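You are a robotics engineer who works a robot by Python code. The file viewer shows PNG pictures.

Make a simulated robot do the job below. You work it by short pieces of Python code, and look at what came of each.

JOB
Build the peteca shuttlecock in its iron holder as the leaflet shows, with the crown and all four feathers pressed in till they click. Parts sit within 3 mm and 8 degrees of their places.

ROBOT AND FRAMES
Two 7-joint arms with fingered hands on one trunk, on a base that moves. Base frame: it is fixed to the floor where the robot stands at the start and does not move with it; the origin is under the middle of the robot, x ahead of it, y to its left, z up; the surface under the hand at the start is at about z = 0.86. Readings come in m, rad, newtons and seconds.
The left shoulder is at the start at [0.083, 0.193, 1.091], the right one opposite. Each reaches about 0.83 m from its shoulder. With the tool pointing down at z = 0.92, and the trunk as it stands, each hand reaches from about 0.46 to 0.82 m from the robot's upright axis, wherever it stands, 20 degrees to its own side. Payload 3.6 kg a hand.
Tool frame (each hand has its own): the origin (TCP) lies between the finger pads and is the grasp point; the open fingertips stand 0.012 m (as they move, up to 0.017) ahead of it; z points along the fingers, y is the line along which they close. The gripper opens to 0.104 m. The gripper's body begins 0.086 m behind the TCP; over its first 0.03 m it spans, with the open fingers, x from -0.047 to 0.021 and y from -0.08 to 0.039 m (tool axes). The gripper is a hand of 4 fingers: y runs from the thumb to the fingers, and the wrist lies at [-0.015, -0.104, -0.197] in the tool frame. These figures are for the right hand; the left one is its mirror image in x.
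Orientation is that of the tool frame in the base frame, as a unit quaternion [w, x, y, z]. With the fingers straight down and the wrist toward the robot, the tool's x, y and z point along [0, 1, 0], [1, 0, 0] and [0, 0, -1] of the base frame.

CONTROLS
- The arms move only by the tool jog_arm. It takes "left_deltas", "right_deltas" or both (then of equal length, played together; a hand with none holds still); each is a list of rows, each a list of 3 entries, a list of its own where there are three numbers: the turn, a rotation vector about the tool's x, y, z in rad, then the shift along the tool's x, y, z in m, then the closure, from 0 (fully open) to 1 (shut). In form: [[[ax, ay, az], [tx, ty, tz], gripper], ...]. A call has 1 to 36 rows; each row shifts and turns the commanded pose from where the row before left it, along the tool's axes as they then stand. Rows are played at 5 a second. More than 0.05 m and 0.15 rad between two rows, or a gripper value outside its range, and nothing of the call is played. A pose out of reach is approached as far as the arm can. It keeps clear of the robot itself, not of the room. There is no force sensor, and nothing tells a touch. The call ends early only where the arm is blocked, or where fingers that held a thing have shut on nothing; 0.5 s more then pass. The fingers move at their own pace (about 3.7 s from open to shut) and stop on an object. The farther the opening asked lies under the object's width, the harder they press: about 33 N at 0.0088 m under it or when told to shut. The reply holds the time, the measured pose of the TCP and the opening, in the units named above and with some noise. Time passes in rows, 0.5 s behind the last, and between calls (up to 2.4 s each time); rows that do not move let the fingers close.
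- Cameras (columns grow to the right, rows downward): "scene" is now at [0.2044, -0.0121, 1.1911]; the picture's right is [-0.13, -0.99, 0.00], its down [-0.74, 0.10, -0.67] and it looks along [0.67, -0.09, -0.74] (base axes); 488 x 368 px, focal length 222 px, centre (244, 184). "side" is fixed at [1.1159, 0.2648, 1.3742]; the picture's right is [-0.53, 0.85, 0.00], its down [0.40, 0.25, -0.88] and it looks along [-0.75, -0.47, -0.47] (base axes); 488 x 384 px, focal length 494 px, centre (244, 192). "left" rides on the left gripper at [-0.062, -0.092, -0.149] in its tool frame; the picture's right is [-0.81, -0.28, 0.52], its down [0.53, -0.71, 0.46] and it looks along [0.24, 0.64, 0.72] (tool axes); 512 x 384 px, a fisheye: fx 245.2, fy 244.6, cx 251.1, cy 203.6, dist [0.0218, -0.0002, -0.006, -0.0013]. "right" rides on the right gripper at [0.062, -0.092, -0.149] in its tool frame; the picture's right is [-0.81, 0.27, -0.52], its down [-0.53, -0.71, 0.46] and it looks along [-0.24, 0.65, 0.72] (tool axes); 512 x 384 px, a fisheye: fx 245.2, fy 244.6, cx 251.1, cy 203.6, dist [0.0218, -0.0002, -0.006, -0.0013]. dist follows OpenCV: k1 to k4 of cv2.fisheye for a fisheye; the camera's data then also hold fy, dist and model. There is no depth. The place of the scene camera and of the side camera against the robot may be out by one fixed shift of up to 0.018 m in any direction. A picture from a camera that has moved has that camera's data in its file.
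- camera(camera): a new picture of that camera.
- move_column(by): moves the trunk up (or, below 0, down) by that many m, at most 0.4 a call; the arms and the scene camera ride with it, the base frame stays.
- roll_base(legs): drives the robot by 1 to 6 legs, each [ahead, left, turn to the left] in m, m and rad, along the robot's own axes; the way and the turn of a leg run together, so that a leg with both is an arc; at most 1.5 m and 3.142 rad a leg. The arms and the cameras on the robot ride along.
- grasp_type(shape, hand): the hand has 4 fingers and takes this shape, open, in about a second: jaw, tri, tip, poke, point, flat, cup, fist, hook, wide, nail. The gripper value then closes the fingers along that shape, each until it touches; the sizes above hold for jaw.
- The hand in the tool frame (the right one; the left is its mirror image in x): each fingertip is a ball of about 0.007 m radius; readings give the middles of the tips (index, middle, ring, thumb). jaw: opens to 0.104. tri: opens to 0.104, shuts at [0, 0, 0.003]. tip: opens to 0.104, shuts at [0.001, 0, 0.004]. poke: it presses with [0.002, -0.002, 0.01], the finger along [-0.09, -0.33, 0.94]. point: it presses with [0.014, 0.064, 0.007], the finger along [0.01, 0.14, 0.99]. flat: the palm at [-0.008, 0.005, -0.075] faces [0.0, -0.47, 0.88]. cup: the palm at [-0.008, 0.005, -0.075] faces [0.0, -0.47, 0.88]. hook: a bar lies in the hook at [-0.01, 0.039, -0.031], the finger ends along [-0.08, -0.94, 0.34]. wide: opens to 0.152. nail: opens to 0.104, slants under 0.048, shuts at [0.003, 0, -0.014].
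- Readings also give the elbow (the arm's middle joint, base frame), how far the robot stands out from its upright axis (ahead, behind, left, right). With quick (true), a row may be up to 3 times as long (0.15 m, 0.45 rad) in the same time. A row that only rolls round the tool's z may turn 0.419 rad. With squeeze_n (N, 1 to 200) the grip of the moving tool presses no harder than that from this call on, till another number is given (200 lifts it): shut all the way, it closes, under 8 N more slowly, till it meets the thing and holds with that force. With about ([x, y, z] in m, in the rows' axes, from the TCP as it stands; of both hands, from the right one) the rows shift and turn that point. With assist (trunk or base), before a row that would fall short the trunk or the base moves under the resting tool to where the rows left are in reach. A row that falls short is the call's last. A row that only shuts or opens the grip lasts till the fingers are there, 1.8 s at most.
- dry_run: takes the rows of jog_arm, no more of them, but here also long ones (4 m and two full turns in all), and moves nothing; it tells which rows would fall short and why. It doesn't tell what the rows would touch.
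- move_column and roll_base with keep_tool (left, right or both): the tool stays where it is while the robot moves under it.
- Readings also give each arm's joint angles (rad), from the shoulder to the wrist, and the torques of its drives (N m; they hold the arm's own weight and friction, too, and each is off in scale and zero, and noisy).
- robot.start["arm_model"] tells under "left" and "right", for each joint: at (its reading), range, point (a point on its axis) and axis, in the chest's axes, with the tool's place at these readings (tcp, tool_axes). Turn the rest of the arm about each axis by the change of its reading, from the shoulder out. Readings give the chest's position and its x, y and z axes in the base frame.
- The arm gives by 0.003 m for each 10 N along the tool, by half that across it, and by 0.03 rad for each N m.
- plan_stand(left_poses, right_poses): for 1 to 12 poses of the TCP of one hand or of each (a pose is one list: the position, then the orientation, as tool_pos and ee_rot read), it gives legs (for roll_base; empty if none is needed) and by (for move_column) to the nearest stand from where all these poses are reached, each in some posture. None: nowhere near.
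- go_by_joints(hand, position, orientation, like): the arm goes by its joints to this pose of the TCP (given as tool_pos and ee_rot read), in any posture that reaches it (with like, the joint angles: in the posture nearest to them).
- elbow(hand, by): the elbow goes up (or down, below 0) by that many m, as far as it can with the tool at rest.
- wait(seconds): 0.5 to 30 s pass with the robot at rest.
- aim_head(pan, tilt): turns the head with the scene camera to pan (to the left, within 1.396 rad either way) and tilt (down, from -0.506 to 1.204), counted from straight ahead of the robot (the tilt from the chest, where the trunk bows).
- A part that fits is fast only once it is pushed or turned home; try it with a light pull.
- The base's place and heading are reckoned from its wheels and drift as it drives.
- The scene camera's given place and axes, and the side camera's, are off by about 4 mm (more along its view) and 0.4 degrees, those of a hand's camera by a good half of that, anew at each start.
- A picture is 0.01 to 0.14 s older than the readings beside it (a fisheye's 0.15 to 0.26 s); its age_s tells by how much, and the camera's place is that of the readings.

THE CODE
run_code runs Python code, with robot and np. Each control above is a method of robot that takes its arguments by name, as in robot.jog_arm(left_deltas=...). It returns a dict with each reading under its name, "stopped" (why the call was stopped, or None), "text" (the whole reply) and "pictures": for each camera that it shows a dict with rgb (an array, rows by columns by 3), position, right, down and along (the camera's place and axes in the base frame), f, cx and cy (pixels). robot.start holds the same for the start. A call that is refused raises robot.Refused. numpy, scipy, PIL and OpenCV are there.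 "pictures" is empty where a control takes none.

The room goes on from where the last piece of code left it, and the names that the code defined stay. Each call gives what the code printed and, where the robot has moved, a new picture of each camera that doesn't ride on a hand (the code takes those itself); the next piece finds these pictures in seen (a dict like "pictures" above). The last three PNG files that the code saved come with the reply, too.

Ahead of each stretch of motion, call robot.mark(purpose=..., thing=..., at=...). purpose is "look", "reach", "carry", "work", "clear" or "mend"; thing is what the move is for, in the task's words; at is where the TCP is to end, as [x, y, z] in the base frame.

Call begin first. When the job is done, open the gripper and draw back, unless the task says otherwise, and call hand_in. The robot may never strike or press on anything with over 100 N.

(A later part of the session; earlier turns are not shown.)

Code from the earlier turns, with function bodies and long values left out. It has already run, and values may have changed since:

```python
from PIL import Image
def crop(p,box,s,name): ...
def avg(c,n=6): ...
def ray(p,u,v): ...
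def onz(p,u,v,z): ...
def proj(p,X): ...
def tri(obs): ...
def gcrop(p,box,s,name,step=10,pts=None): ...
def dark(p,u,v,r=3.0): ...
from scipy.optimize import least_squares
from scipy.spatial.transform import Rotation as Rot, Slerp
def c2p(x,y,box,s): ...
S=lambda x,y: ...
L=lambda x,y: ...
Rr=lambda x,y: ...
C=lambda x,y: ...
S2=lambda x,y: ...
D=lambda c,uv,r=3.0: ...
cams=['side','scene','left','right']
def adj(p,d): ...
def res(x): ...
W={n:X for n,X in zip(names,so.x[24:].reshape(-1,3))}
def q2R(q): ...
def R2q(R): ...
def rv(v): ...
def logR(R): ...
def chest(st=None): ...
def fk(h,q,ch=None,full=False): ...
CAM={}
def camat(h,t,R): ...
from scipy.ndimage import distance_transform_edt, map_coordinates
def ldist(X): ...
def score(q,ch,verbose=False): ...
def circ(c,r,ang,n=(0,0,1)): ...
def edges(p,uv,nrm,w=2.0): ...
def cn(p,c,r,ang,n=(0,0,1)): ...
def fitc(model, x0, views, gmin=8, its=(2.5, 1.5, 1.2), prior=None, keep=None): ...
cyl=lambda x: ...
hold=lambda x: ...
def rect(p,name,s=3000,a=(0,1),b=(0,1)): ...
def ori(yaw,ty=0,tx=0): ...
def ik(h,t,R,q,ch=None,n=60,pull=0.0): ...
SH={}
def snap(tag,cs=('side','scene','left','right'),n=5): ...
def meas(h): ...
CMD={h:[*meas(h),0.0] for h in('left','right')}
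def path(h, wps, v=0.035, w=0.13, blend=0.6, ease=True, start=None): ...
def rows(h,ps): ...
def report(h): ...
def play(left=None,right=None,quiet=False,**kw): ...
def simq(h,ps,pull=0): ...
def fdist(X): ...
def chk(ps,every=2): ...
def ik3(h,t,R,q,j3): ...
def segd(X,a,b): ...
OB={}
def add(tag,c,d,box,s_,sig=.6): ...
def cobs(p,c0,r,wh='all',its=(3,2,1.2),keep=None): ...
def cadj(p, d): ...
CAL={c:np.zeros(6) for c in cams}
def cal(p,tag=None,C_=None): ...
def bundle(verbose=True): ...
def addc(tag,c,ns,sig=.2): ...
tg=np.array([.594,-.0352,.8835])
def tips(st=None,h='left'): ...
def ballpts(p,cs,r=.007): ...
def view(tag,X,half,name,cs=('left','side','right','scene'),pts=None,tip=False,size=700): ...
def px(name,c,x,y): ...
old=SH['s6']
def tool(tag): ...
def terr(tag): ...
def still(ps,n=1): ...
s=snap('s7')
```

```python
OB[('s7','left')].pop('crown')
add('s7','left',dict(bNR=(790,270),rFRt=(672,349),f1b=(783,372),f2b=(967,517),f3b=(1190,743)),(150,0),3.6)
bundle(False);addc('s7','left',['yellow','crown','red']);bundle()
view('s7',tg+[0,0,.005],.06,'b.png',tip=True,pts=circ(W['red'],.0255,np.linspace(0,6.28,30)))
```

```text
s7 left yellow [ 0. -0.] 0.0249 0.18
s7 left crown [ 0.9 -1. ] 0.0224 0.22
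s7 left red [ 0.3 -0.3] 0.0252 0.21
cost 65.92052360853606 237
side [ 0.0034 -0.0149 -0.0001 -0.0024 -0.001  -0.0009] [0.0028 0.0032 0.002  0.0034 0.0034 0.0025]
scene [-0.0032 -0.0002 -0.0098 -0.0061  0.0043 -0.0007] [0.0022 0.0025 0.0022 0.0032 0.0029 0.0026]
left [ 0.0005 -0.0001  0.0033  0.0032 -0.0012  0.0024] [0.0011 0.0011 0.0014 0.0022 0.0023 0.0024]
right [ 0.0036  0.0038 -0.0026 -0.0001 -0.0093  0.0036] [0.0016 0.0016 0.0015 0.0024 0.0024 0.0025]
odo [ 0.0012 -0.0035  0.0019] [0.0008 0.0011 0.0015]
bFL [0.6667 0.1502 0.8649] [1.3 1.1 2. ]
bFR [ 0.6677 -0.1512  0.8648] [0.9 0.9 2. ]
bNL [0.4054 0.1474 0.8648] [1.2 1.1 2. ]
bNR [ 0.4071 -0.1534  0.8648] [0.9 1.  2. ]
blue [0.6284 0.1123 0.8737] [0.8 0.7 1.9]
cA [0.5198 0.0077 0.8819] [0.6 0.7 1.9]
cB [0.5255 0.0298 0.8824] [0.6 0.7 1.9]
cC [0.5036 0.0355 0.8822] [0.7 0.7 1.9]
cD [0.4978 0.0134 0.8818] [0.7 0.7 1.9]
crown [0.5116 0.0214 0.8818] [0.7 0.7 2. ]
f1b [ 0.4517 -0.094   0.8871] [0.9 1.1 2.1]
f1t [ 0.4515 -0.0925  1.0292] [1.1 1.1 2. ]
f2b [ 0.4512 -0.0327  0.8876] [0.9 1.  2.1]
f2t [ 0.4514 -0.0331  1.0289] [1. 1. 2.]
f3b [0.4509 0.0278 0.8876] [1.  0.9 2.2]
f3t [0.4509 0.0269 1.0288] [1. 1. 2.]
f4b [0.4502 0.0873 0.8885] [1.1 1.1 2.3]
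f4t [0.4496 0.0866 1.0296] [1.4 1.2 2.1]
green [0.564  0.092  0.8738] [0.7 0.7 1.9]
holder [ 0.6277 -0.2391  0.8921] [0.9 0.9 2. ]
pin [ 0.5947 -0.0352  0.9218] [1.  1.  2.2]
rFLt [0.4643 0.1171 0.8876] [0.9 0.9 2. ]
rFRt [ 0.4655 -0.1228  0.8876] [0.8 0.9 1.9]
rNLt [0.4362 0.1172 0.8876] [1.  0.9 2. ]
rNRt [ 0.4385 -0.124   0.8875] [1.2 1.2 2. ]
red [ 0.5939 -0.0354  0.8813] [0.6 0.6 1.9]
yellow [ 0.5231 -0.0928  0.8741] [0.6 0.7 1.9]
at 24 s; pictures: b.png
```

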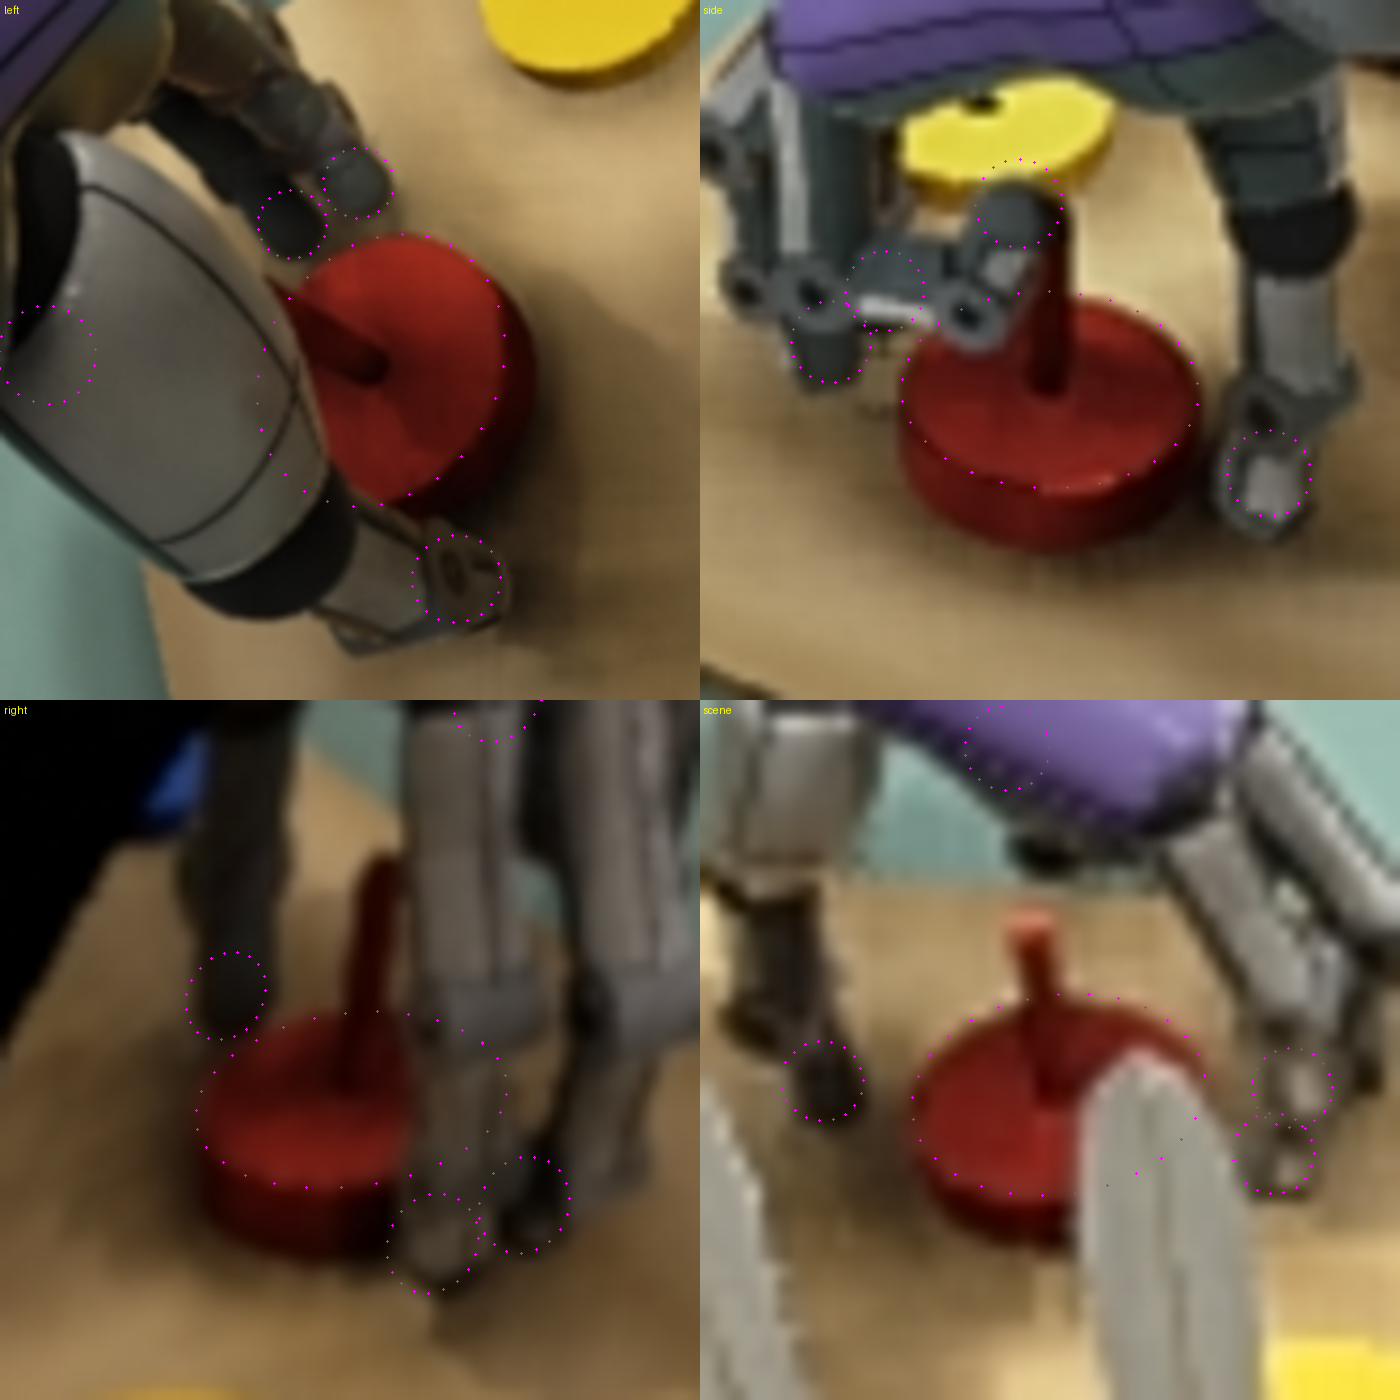

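```python
ANC=[]
def tipw(tag):
    t,R=tool(tag);return np.array(SH[tag]['st']['left_fingertips'])@R.T+t
def anchor(tag,name,l,sig=.8):
    for c,i,x,y in l: ANC.append((tag,c,tipw(tag)[i],np.array(px(name,c,x,y)),sig))
anchor('s6','a.png',[('side',1,827,268),('side',3,1271,408),('side',2,1019,137),('scene',3,821,1012),('scene',0,1284,1083),('left',0,305,148),('left',1,244,188)])
anchor('s7','b.png',[('side',1,830,352),('side',3,1263,490),('side',2,1015,222),('scene',3,826,1085),('scene',0,1277,1158),('right',3,232,995),('right',0,440,1240),('left',0,358,183),('left',1,293,227)])
def bundle(verbose=True,show=None):
    keys=[k for k in OB if k[1]!='side'];nm=sorted({n for k in OB for n in OB[k]})
    def un(x):
        C_={c:x[6*i:6*i+6] for i,c in enumerate(cams)};C_['odo']=x[24:27]
        for i,k in enumerate(keys):C_[k]=x[27+6*i:33+6*i]
        return C_,dict(zip(nm,x[27+6*len(keys):].reshape(-1,3)))
    def f(x):
        C_,X=un(x);r=[]
        for (tag,c),d in OB.items():
            o=np.array(list(d.values()));r.append(((proj(cal(SH[tag][c],tag,C_),np.array([X[n] for n in d]))-o[:,:2])/o[:,2:]).ravel())
        for tag,c,Xa,uv,sg in ANC: r.append((proj(cal(SH[tag][c],None if c=='left' else tag,C_),Xa)[0]-uv)/sg)
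        for c in cams: r+=[C_[c][:3]/(.011 if c[0]=='s' else np.array([.002,.002,.003])),C_[c][3:]/(.007 if c[0]=='s' else .0045)]
        r.append(C_['odo']/.005)
        for k in keys: r+=[C_[k][:3]/(.0003 if k[1]=='left' else .0005 if k[1]=='right' else .002),C_[k][3:]/.001]
        r.append(np.array([X['blue'][2]-X['green'][2],X['yellow'][2]-X['green'][2]])/.0002)
        r.append(np.array([X[n][2]-X['bFR'][2] for n in('bFL','bNL','bNR')]+[X[n][2]-X['rFRt'][2] for n in('rFLt','rNLt','rNRt')])/.0002)
        return np.concatenate(r)
    x0=np.concatenate([CAL[c] for c in cams]+[CAL['odo']]+[CAL.get(k,np.zeros(6)) for k in keys]+[W[n] for n in nm])
    o=least_squares(f,x0,x_scale=.001,loss='soft_l1',f_scale=2,max_nfev=30);C_,X=un(o.x);CAL.update(C_);W.update(X)
    sd=np.sqrt(np.diag(np.linalg.pinv(o.jac.T@o.jac)));Cs,Xs=un(sd)
    if verbose:
        print('cost',o.cost,len(o.fun)-len(x0))
        for c in cams+['odo']:print(c,CAL[c],Cs[c])
        for n in (show or nm): print(n,W[n],np.round(Xs[n]*1000,1))
        for (tag,c),d in OB.items():
            for n,v in d.items():
                e=proj(cal(SH[tag][c],tag),W[n])[0]-v[:2]
                if np.abs(e).max()>2.5*v[2]: print('  out',tag,c,n,e.round(1))
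OB[('s7','left')].pop('crown')
bundle(show=['bFR','red','green','yellow','blue','crown','holder','pin'])
print(tipw('s7'))
```

```text
cost 65.18342640346997 267
side [ 0.0039 -0.0164  0.0004 -0.0036 -0.0013 -0.0006] [0.0025 0.0026 0.0019 0.0032 0.0033 0.0024]
scene [-0.0037 -0.0011 -0.0099 -0.0056  0.0042 -0.0011] [0.0018 0.0019 0.002  0.0031 0.0029 0.0025]
left [ 0.0005 -0.      0.0028  0.0031 -0.0021  0.0021] [0.0005 0.0006 0.0007 0.002  0.002  0.0021]
right [ 0.0032  0.0034 -0.0031  0.0003 -0.0088  0.003 ] [0.0013 0.0011 0.0012 0.0024 0.0024 0.0024]
odo [ 0.0012 -0.0035  0.0017] [0.0007 0.001  0.0015]
bFR [ 0.6676 -0.1508  0.8656] [0.7 0.7 0.7]
red [ 0.5938 -0.0351  0.8821] [0.4 0.4 0.6]
green [0.5638 0.0921 0.8746] [0.6 0.5 0.6]
yellow [ 0.5231 -0.0925  0.8748] [0.4 0.5 0.5]
blue [0.6281 0.1124 0.8745] [0.6 0.5 0.6]
crown [0.512  0.0217 0.8825] [0.5 0.5 0.8]
holder [ 0.6276 -0.2387  0.8929] [0.7 0.7 0.7]
pin [ 0.5946 -0.035   0.9225] [0.8 0.8 1.2]
[[ 0.5857 -0.0744  0.8785]
 [ 0.6023 -0.0749  0.8784]
 [ 0.6175 -0.0279  0.9382]
 [ 0.5934  0.0072  0.8803]]
at 24 s; pictures: none, as the robot has not moved
```

```python
tg=np.array([.594,-.0352,.881]);Rg=CMD['left'][1]
play(left=[(tg,Rg,.42),(tg,Rg,.46),(tg,Rg,1.0),(tg,Rg,1.0)],squeeze_n=12)
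s=snap('s8');terr('s8')
view('s8',tg+[0,0,.005],.06,'b.png',tip=True,pts=circ(W['red'],.0255,np.linspace(0,6.28,30)))
```

```text
left t 25.5 pos [ 0.5928 -0.0343  0.8822] err mm [-1.2  0.9  1.2] rot err deg [ 0.23 -0.34 -0.11] w 0.0442 elbow [0.3433, 0.1518, 1.1632] 
   q [2.028, 0.576, -1.922, 1.021, 2.426, -1.068, -1.435] tau [27.04, 0.9, 6.92, -1.98, 0.82, -0.06, -0.13] 
   tips [[-0.008, 0.0291, 0.0032], [0.0088, 0.0284, 0.0032], [0.0252, -0.0065, -0.0638], [0.0001, -0.0302, 0.0034]]
s8 tool [ 0.5938 -0.0353  0.8824] err mm [-0.2 -0.1  1.4] rot [ 0.13 -0.21 -0.04]
at 25 s; pictures: scene, side, b.png
```

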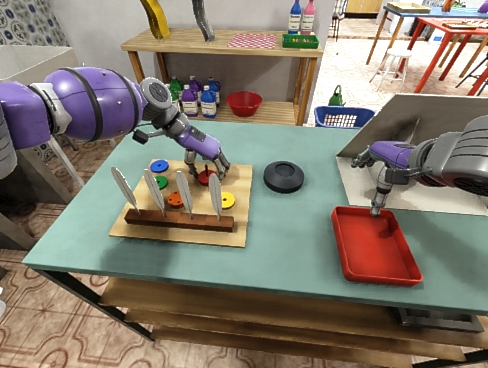

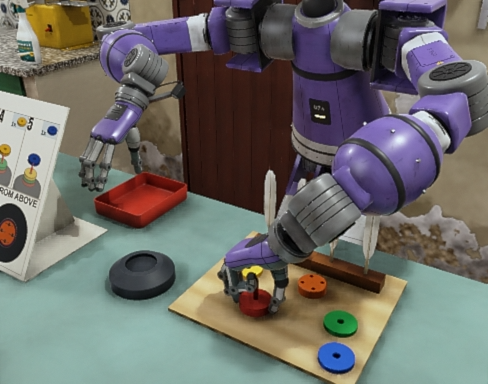

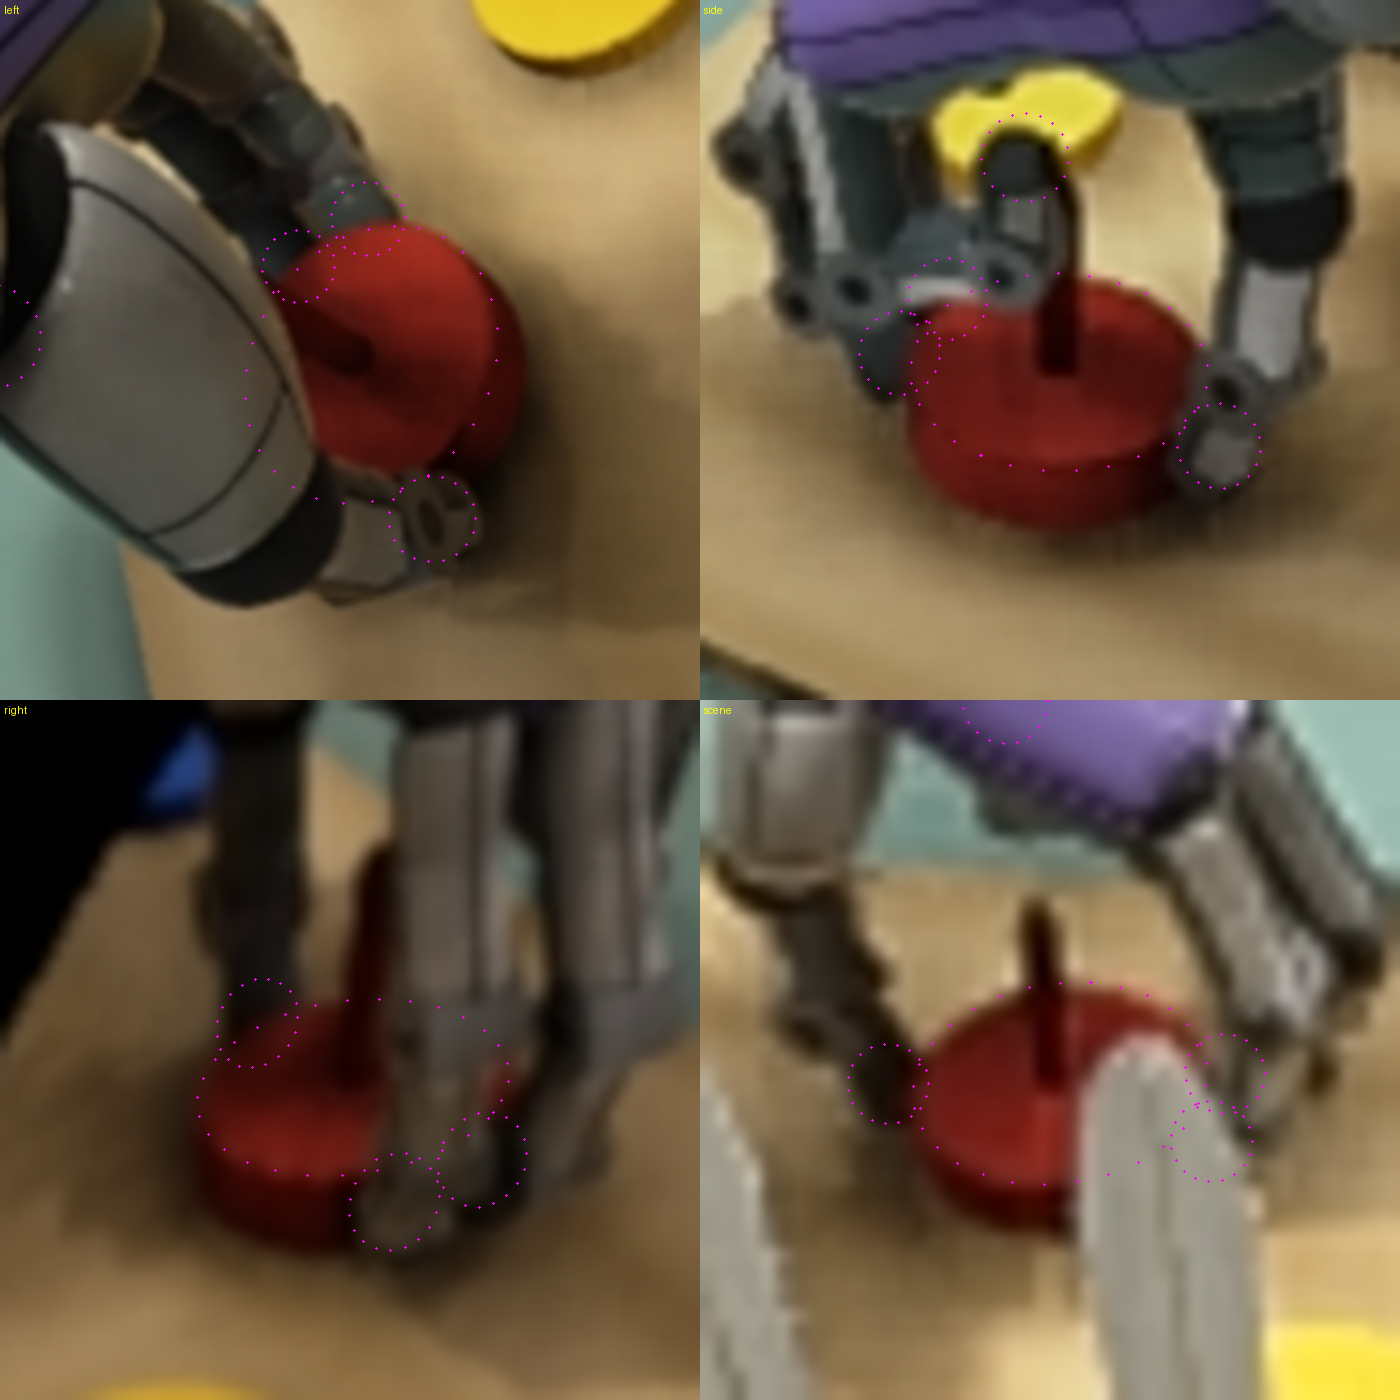

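```python
H=W['holder'].copy();RH=ori(-75)
robot.mark(purpose="carry",thing="the red base",at=[H[0],H[1],.905])
pl=path('left',[(tg+[0,0,.012],None,None,.012),(tg+[.004,-.01,.06],None,None,.025),([H[0],H[1]+.01,.945],RH,None),([H[0],H[1],.918],None,None,.015)]);chk(pl,3)
play(left=still(pl,2))
s=snap('s9');t,R=terr('s9')
A30=np.linspace(0,6.28,30)
view('s9',H+[0,0,.015],.06,'a.png',pts=np.r_[circ(t,.0255,A30),circ(H,.0262,A30)])
```

```text
0 [ 0.594  -0.0352  0.8834] 1.0 [ 2.03  0.57 -1.92  1.01  2.43 -1.08 -1.43] 0.0 feath: hand 0.120 cam 0.084 arm 0.093 leaf 0.295
3 [ 0.598  -0.0477  0.932 ] 1.0 [ 2.12  0.57 -1.92  1.05  2.43 -1.12 -1.35] 0.0 feath: hand 0.123 cam 0.098 arm 0.130 leaf 0.278
6 [ 0.6124 -0.1344  0.9429] 1.0 [ 2.15  0.41 -1.95  1.05  2.41 -0.96 -1.1 ] 0.0 feath: hand 0.130 cam 0.107 arm 0.142 leaf 0.194
9 [ 0.6266 -0.2238  0.9409] 1.0 [ 2.15  0.18 -1.99  0.93  2.4  -0.84 -0.88] 0.0 feath: hand 0.143 cam 0.119 arm 0.143 leaf 0.111
12 [ 0.6276 -0.2387  0.918 ] 1.0 [ 2.1   0.13 -1.99  0.88  2.39 -0.81 -0.88] 0.0 feath: hand 0.149 cam 0.119 arm 0.125 leaf 0.098
13 every row is in reach
left t 28.6 pos [ 0.6282 -0.2381  0.9175] err mm [ 0.6  0.6 -0.5] rot err deg [ 0.24 -0.08 -0.18] w 0.044 elbow [0.3824, 0.0218, 1.1788] 
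   q [2.086, 0.138, -1.951, 0.874, 2.337, -0.827, -0.866] tau [28.78, 0.57, 6.59, -2.68, 0.51, 0.47, -0.16] 
   tips [[-0.0091, 0.0291, 0.0035], [0.0082, 0.0292, 0.0027], [0.0252, -0.004, -0.0661], [0.0001, -0.0302, 0.0034]]
s9 tool [ 0.6276 -0.239   0.9171] err mm [ 0.  -0.3 -0.9] rot [ 0.25 -0.07  0.08]
at 29 s; pictures: scene, side, a.png
```

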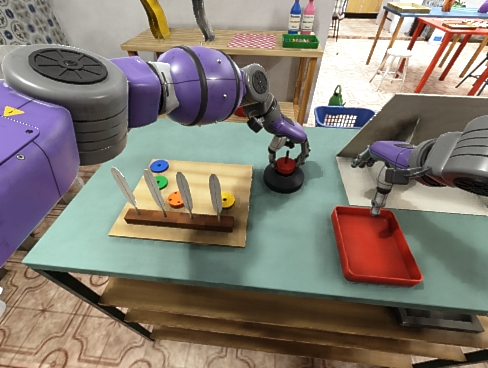

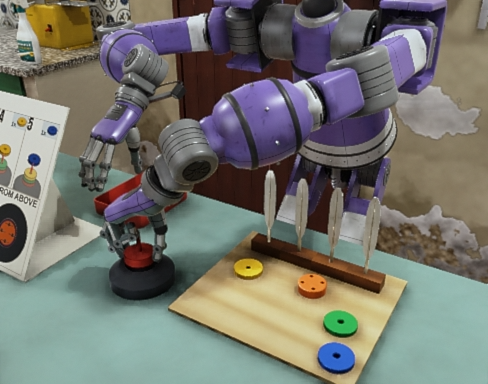

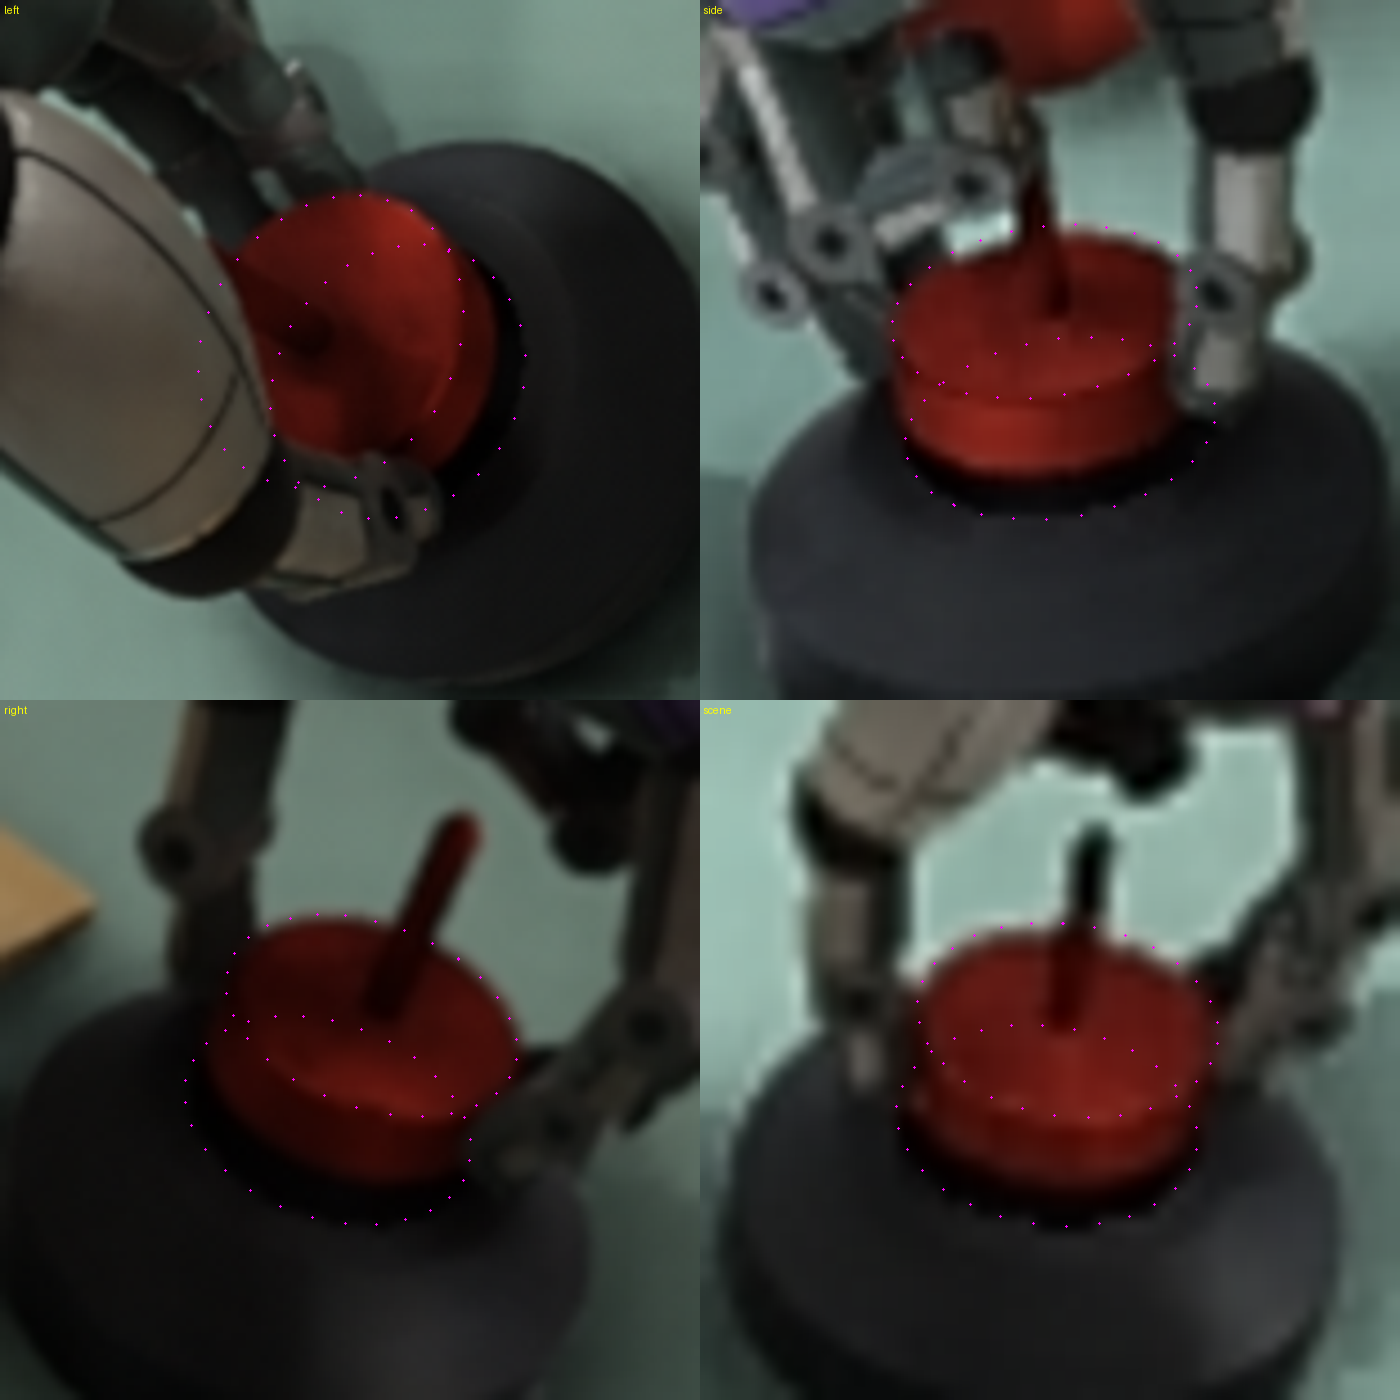

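```python
def teal(p):
    f=p['frgb'];return (f[...,1]>f[...,0]*1.10)&(f[...,1]>f[...,2])&(f[...,1]>55)&(f[...,0]>.5*f[...,1])
hm=lambda x:[(x[:3],x[3],'far'),(np.r_[x[:2],x[4]],x[5],'near'),(np.r_[x[:2],x[6]],x[5],'far')]
vs=[cal(SH[a][b],a) for a,b in[('s5','side'),('s5','right'),('s5','scene'),('s1','left'),('s0','left'),('s0','right'),('s1','right')]]
HM,e,M=fitc(hm,[*H,.0262,.860,.055,.876],vs,gmin=3);print(HM,e)
def keyed(p,key):
    f=p['frgb'];q=dict(p);q['frgb']=np.repeat(key(f)[...,None],3,2);return q
def holdsil(p):
    d=p['position']-HM[:3];a0=np.arctan2(d[1],d[0]);el=np.arctan2(d[2],np.hypot(d[0],d[1]))
    out=[(np.r_[HM[:2],HM[4]],HM[5],a0+np.linspace(-1.15,1.15,40))]
    fa=np.linspace(-1.6,1.6,56)
    if el<.8: fa=fa[np.abs(fa)>.65]
    out.append((np.r_[HM[:2],HM[6]],HM[5],a0+np.pi+fa));return out
def lock(tag,cs=cams,verbose=True):
    for c in cs:
        if c not in SH[tag]: continue
        CAL.pop((tag,c),None);p0=cal(SH[tag][c],tag);x=np.zeros(2)
        mk=lambda x:np.r_[p0['right']*x[0]+p0['down']*x[1],0,0,0]
        for w in(2.5,1.2):
            p=adj(p0,mk(x));X=[];E=[];N=[]
            for cc,r,ang in holdsil(p):
                uv,nr=cn(p,cc,r,ang);nr*=np.sign(((uv-proj(p,cc))*nr).sum(1))[:,None];e,g,ok=edges(p,uv,nr,w)
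                col=lambda q:np.stack([map_coordinates(p['frgb'][...,k],[q[:,1],q[:,0]],order=1,mode='nearest') for k in range(3)],1)
                o=col(e+2*nr);i=col(e-2*nr);ok&=(o[:,1]>o[:,0]*1.1)&(o[:,1]>i[:,1]+20)&(np.abs(i[:,0]-i[:,1])<12)
                X.append(circ(cc,r,ang[ok]));E.append(e[ok]);N.append(nr[ok])
            X,E,N=map(np.concatenate,(X,E,N))
            o=least_squares(lambda x:np.r_[((proj(adj(p0,mk(x)),X)-E)*N).sum(1),x/.01],x,loss='cauchy',f_scale=.3,x_scale=.001);x=o.x
        CAL[(tag,c)]=mk(x)
        if verbose: print('lock',c,(x*1000).round(2),len(X),np.median(np.abs(o.fun)).round(2),end='; ')
    if verbose: print()
for tag in('s5','s7','s8','s9'): lock(tag,cams if tag=='s9' else ['side','scene','right'])
def nrm(x): n=np.array([x[0],x[1],1.]);return n/np.linalg.norm(n)
def colfit(tag,x0,r,th,isin,cs=cams,its=(3,2,1.2),tp=.05):
    # silhouette fit of a coloured cylinder: x=(top centre, tiltx, tilty, dr)
    vs=[cal(SH[tag][c],tag) for c in cs];x=np.r_[x0,0,0,0.]
    mod=lambda x:[(x[:3],r+x[5],nrm(x[3:5])),(x[:3]-th*nrm(x[3:5]),r+x[5],nrm(x[3:5]))]
    for w in its:
        M=[]
        for p in vs:
            for k,(c,rr,n) in enumerate(mod(x)):
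                d=p['position']-c;a0=np.arctan2(d[1],d[0]);ang=a0+(np.pi+np.linspace(-1.55,1.55,36) if k==0 else np.linspace(-1.25,1.25,30))
                uv,nr=cn(p,c,rr,ang,n);nr*=np.sign(((uv-proj(p,c))*nr).sum(1))[:,None];e,g,ok=edges(p,uv,nr,w)
                col=lambda q:np.stack([map_coordinates(p['frgb'][...,j],[q[:,1],q[:,0]],order=1,mode='nearest') for j in range(3)],1)
                ok&=isin(col(e-1.5*nr))&~isin(col(e+2.5*nr))&(g>5)
                if ok.any(): M.append((p,k,ang[ok],e[ok],nr[ok]))
        def f(x):
            mm=mod(x);return np.concatenate([((proj(p,circ(mm[k][0],mm[k][1],ang,mm[k][2]))-e)*nr).sum(1) for p,k,ang,e,nr in M]+[x[3:5]/tp*.3,x[5:]/.001*.3])
        o=least_squares(f,x,loss='soft_l1',f_scale=.25,x_scale=[.001]*3+[.03]*2+[.001]);x=o.x
    mm=mod(x);print('top',x[:3],'bottom',mm[1][0],'tilt deg',np.degrees(x[3:5]).round(1),'dr',round(x[5]*1000,2),'res',np.median(np.abs(o.fun)).round(2),[(p['cam'],k,len(a)) for p,k,a,_,_ in M])
    return mm
isred=lambda c:(c[:,0]>2*c[:,1])&(c[:,0]>22)
mm=colfit('s9',t-[0,0,.0005],.0253,.0145,isred)
lock('s5',['side','scene','right'],False)
view('s9',H+[0,0,.015],.06,'a.png',pts=np.concatenate([circ(c,r,A30,n) for c,r,n in mm]+[np.array([mm[0][0]+mm[0][2]*d for d in(0,.01,.02,.03,.04)])]+[circ(c,r,A30) for c,r,_ in hm(HM)]))
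```

```text
[ 0.6274 -0.2385  0.8924  0.027   0.8586  0.0546  0.8778] 0.08059351821195762
lock side [0.17 0.08] 74 0.07; lock scene [-0.03 -0.19] 74 0.07; lock right [-0.97 -1.58] 67 0.1; 
lock side [0.18 0.09] 74 0.07; lock scene [-0.14 -0.25] 74 0.07; lock right [-1.15 -0.74] 71 0.08; 
lock side [0.19 0.11] 74 0.07; lock scene [-0.01 -0.33] 74 0.08; lock right [-1.09 -0.79] 72 0.07; 
lock side [ 0.18 -0.07] 70 0.08; lock scene [-0.08 -0.53] 67 0.07; lock left [0.54 0.91] 33 0.18; lock right [-1.11 -0.95] 58 0.1; 
top [ 0.6281 -0.2385  0.917 ] bottom [ 0.628  -0.2385  0.9025] tilt deg [0.3 0.2] dr 0.23 res 0.18 [('side', 0, 31), ('side', 1, 26), ('scene', 0, 33), ('scene', 1, 30), ('left', 0, 16), ('left', 1, 20), ('right', 0, 34), ('right', 1, 28)]
at 29 s; pictures: a.png
```

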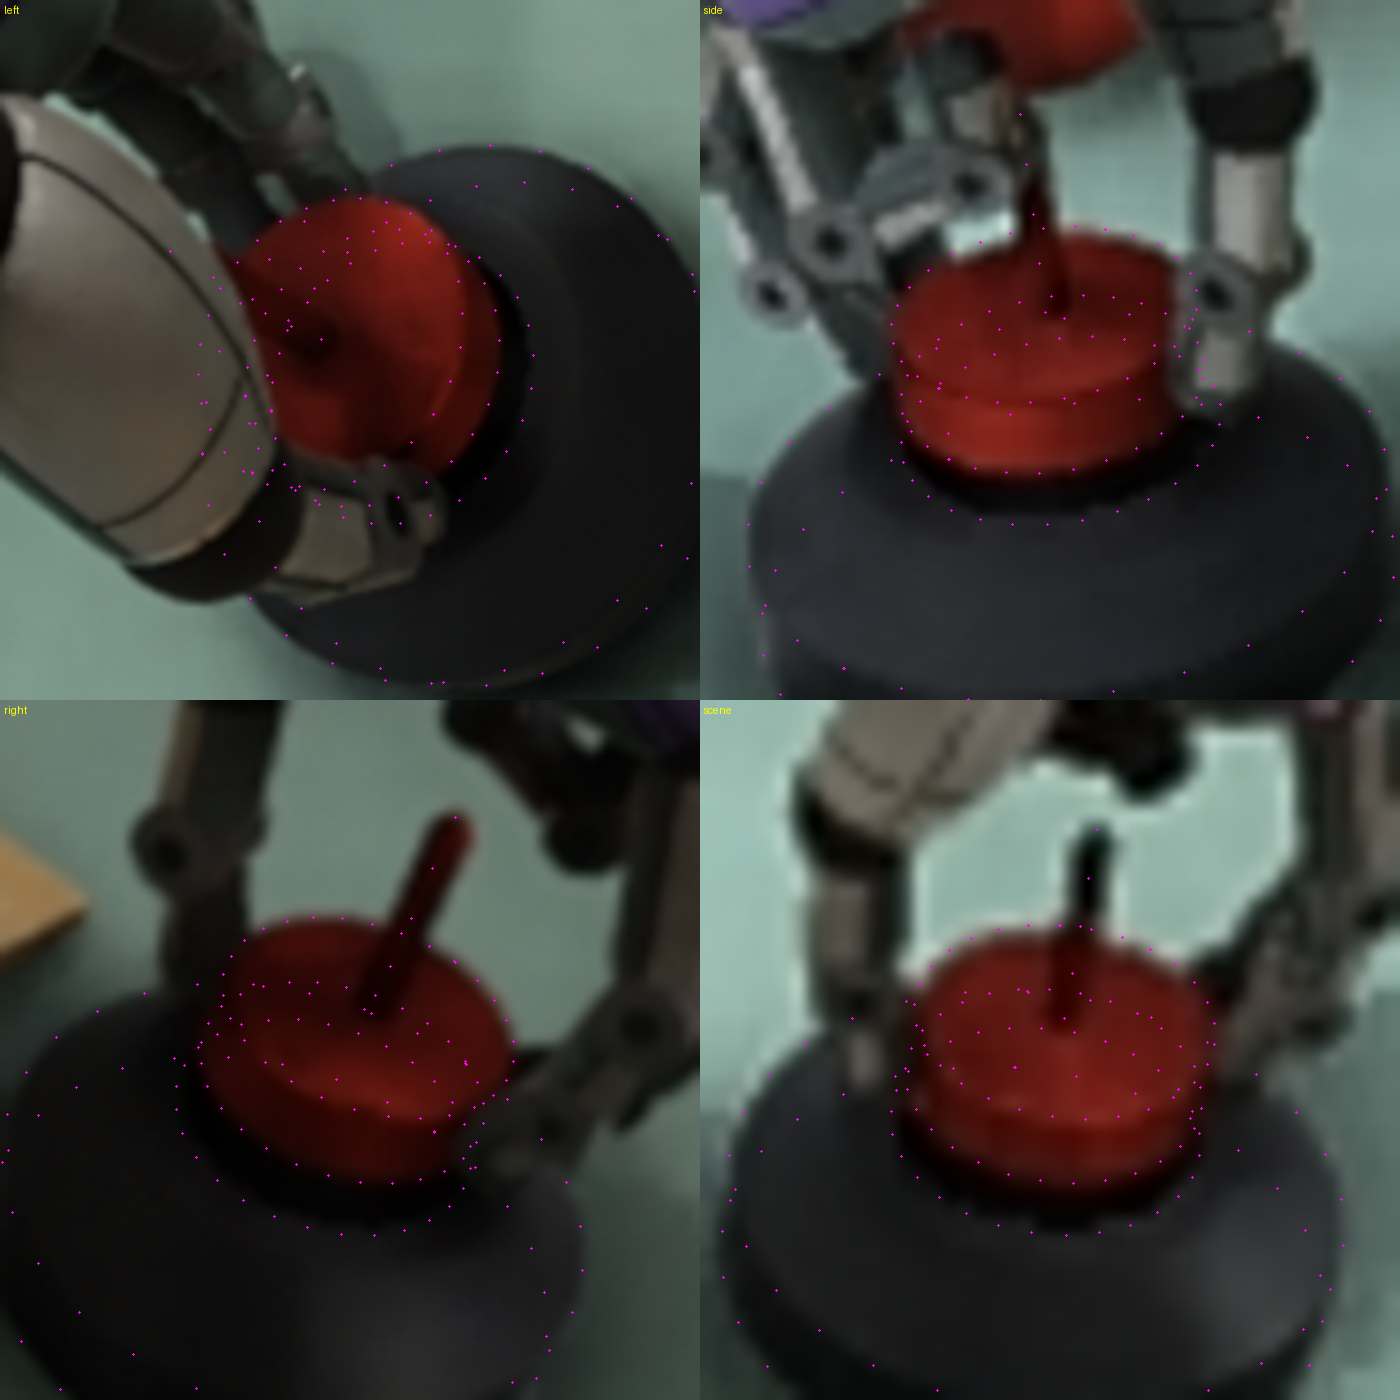

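```python
H=HM[:3].copy();c=CMD['left'][0]+[-.0006,0,0]
play(left=still(path('left',[([c[0],c[1],.913],None,None,.006),([c[0],c[1],.9032],None,None,.004)],blend=.3),1))
s=snap('s10');t,R=terr('s10');lock('s10')
mm=colfit('s10',t,.0253,.0145,isred)
view('s10',H+[0,0,.015],.06,'a.png',pts=np.concatenate([circ(c,r,A30,n) for c,r,n in mm[:1]]+[np.array([mm[0][0]+mm[0][2]*d for d in(0,.01,.02,.03,.04)])]))
```

```text
left t 30.0 pos [ 0.6272 -0.2377  0.9059] err mm [0.2 1.  2.7] rot err deg [ 0.13 -0.1  -0.05] w 0.044 elbow [0.3808, 0.0243, 1.176] 
   q [2.065, 0.134, -1.946, 0.866, 2.327, -0.817, -0.873] tau [24.31, 0.38, 5.3, -2.29, 0.03, 0.17, -0.22] 
   tips [[-0.0091, 0.0291, 0.0035], [0.0082, 0.0292, 0.0027], [0.0252, -0.004, -0.0661], [0.0001, -0.0302, 0.0034]]
s10 tool [ 0.6269 -0.2385  0.9063] err mm [-0.1  0.2  3.1] rot [0.24 0.03 0.12]
lock side [ 0.19 -0.07] 66 0.07; lock scene [ 0.01 -0.53] 64 0.07; lock left [0.29 0.07] 34 0.18; lock right [-0.26 -2.02] 56 0.12; 
top [ 0.6271 -0.2384  0.9073] bottom [ 0.627  -0.2386  0.8928] tilt deg [0.5 0.5] dr 0.05 res 0.19 [('side', 0, 30), ('side', 1, 25), ('scene', 0, 35), ('scene', 1, 30), ('left', 0, 16), ('left', 1, 17), ('right', 0, 32), ('right', 1, 22)]
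at 30 s; pictures: scene, side, a.png
```

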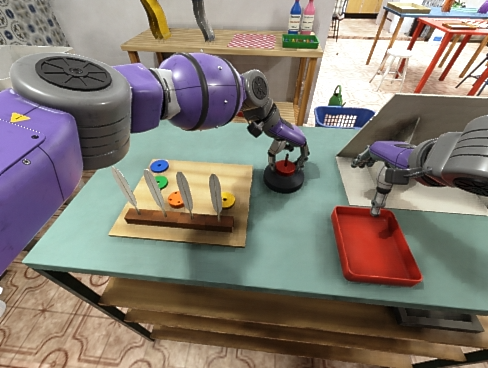

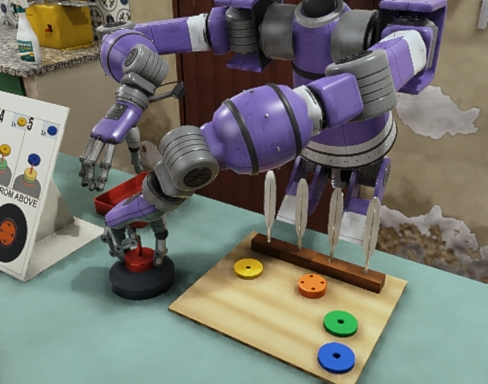

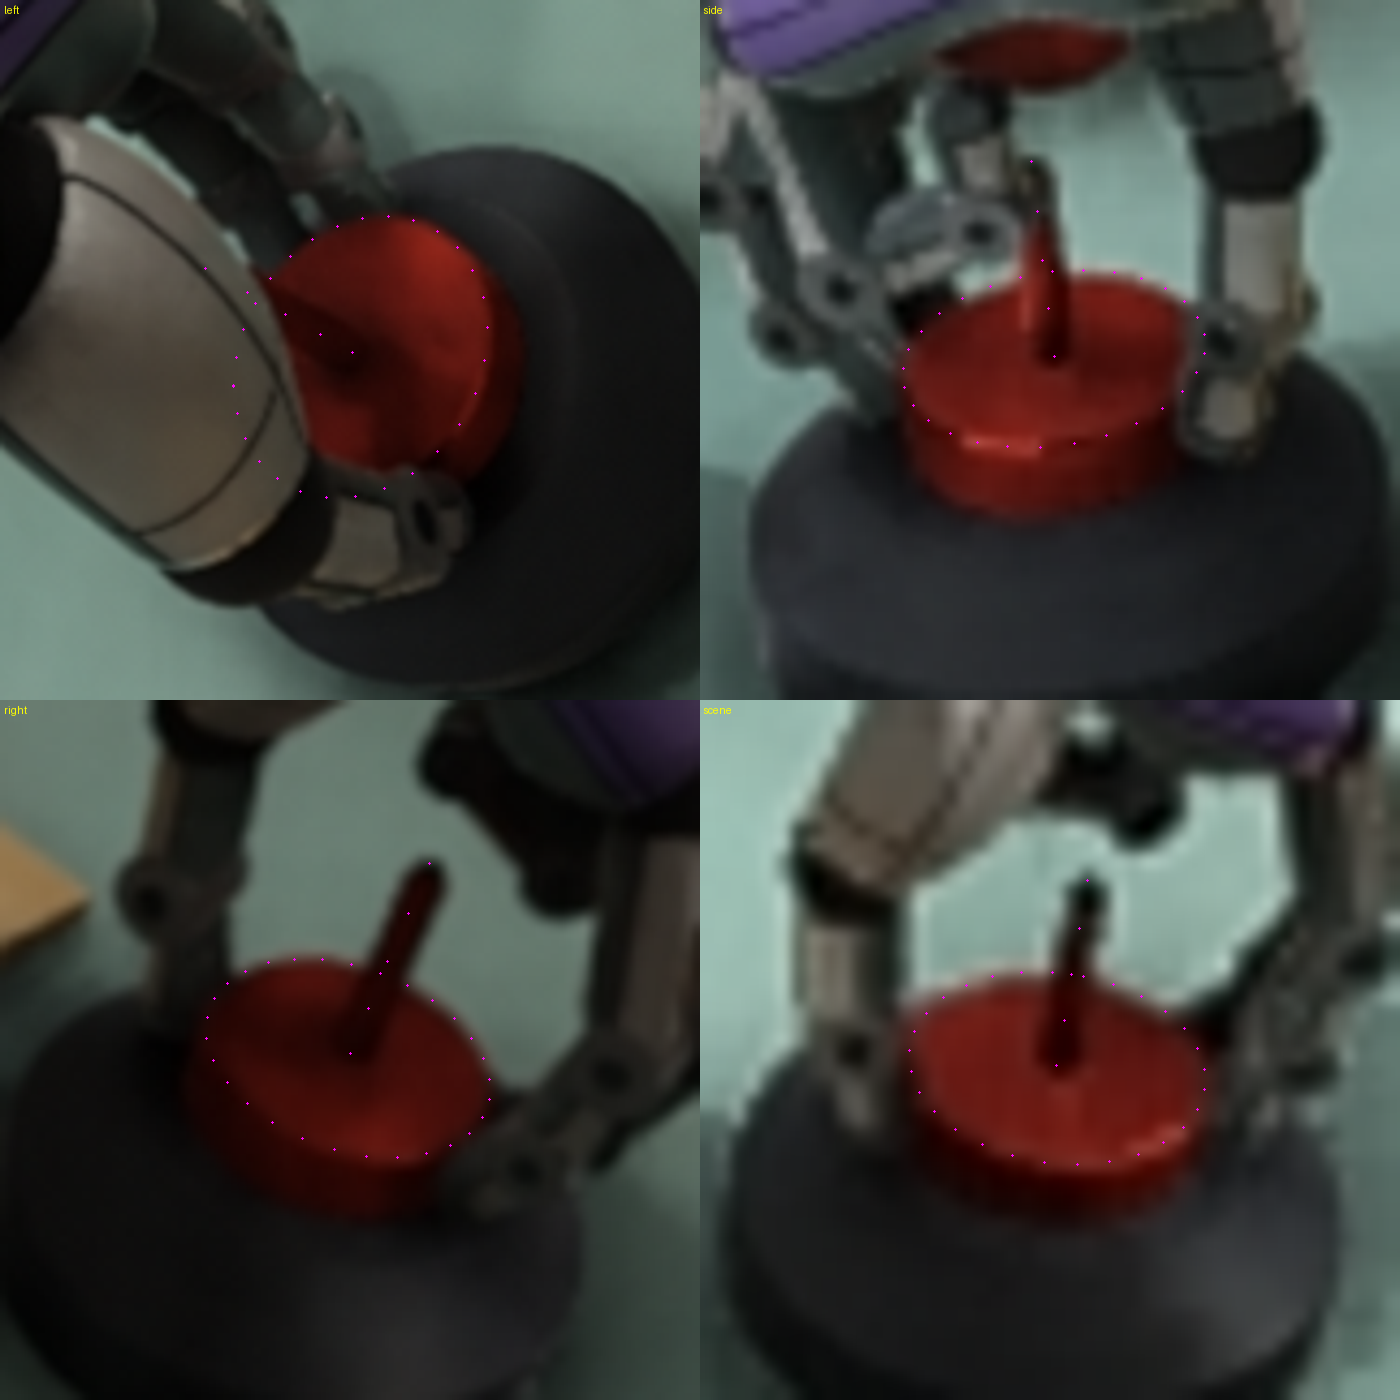

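```python
def gam(p,g=.45): return (255*(np.clip(p['frgb'],0,255)/255)**g).astype(np.uint8)
def pair(l,box,sc,name,g=.5,cols=None):
    ims=[Image.fromarray(gam(p,g)).crop(box) for p in l];w,h=int(ims[0].width*sc),int(ims[0].height*sc);cols=cols or len(l)
    o=Image.new('RGB',(w*cols,h*int(np.ceil(len(l)/cols))))
    for i,im in enumerate(ims):o.paste(im.resize((w,h),Image.BICUBIC),(i%cols*w,i//cols*h))
    o.save(name)
pair([SH['s9']['left'],SH['s10']['left']],(220,195,330,305),7,'a.png')
pair([SH['s7']['right'],SH['s9']['right'],SH['s10']['right']],(118,105,178,165),9,'b.png')
pair([SH['s7']['side'],SH['s9']['side'],SH['s10']['side']],(112,232,172,282),9,'c.png')
```

```text
at 30 s; pictures: a.png, b.png, c.png
```

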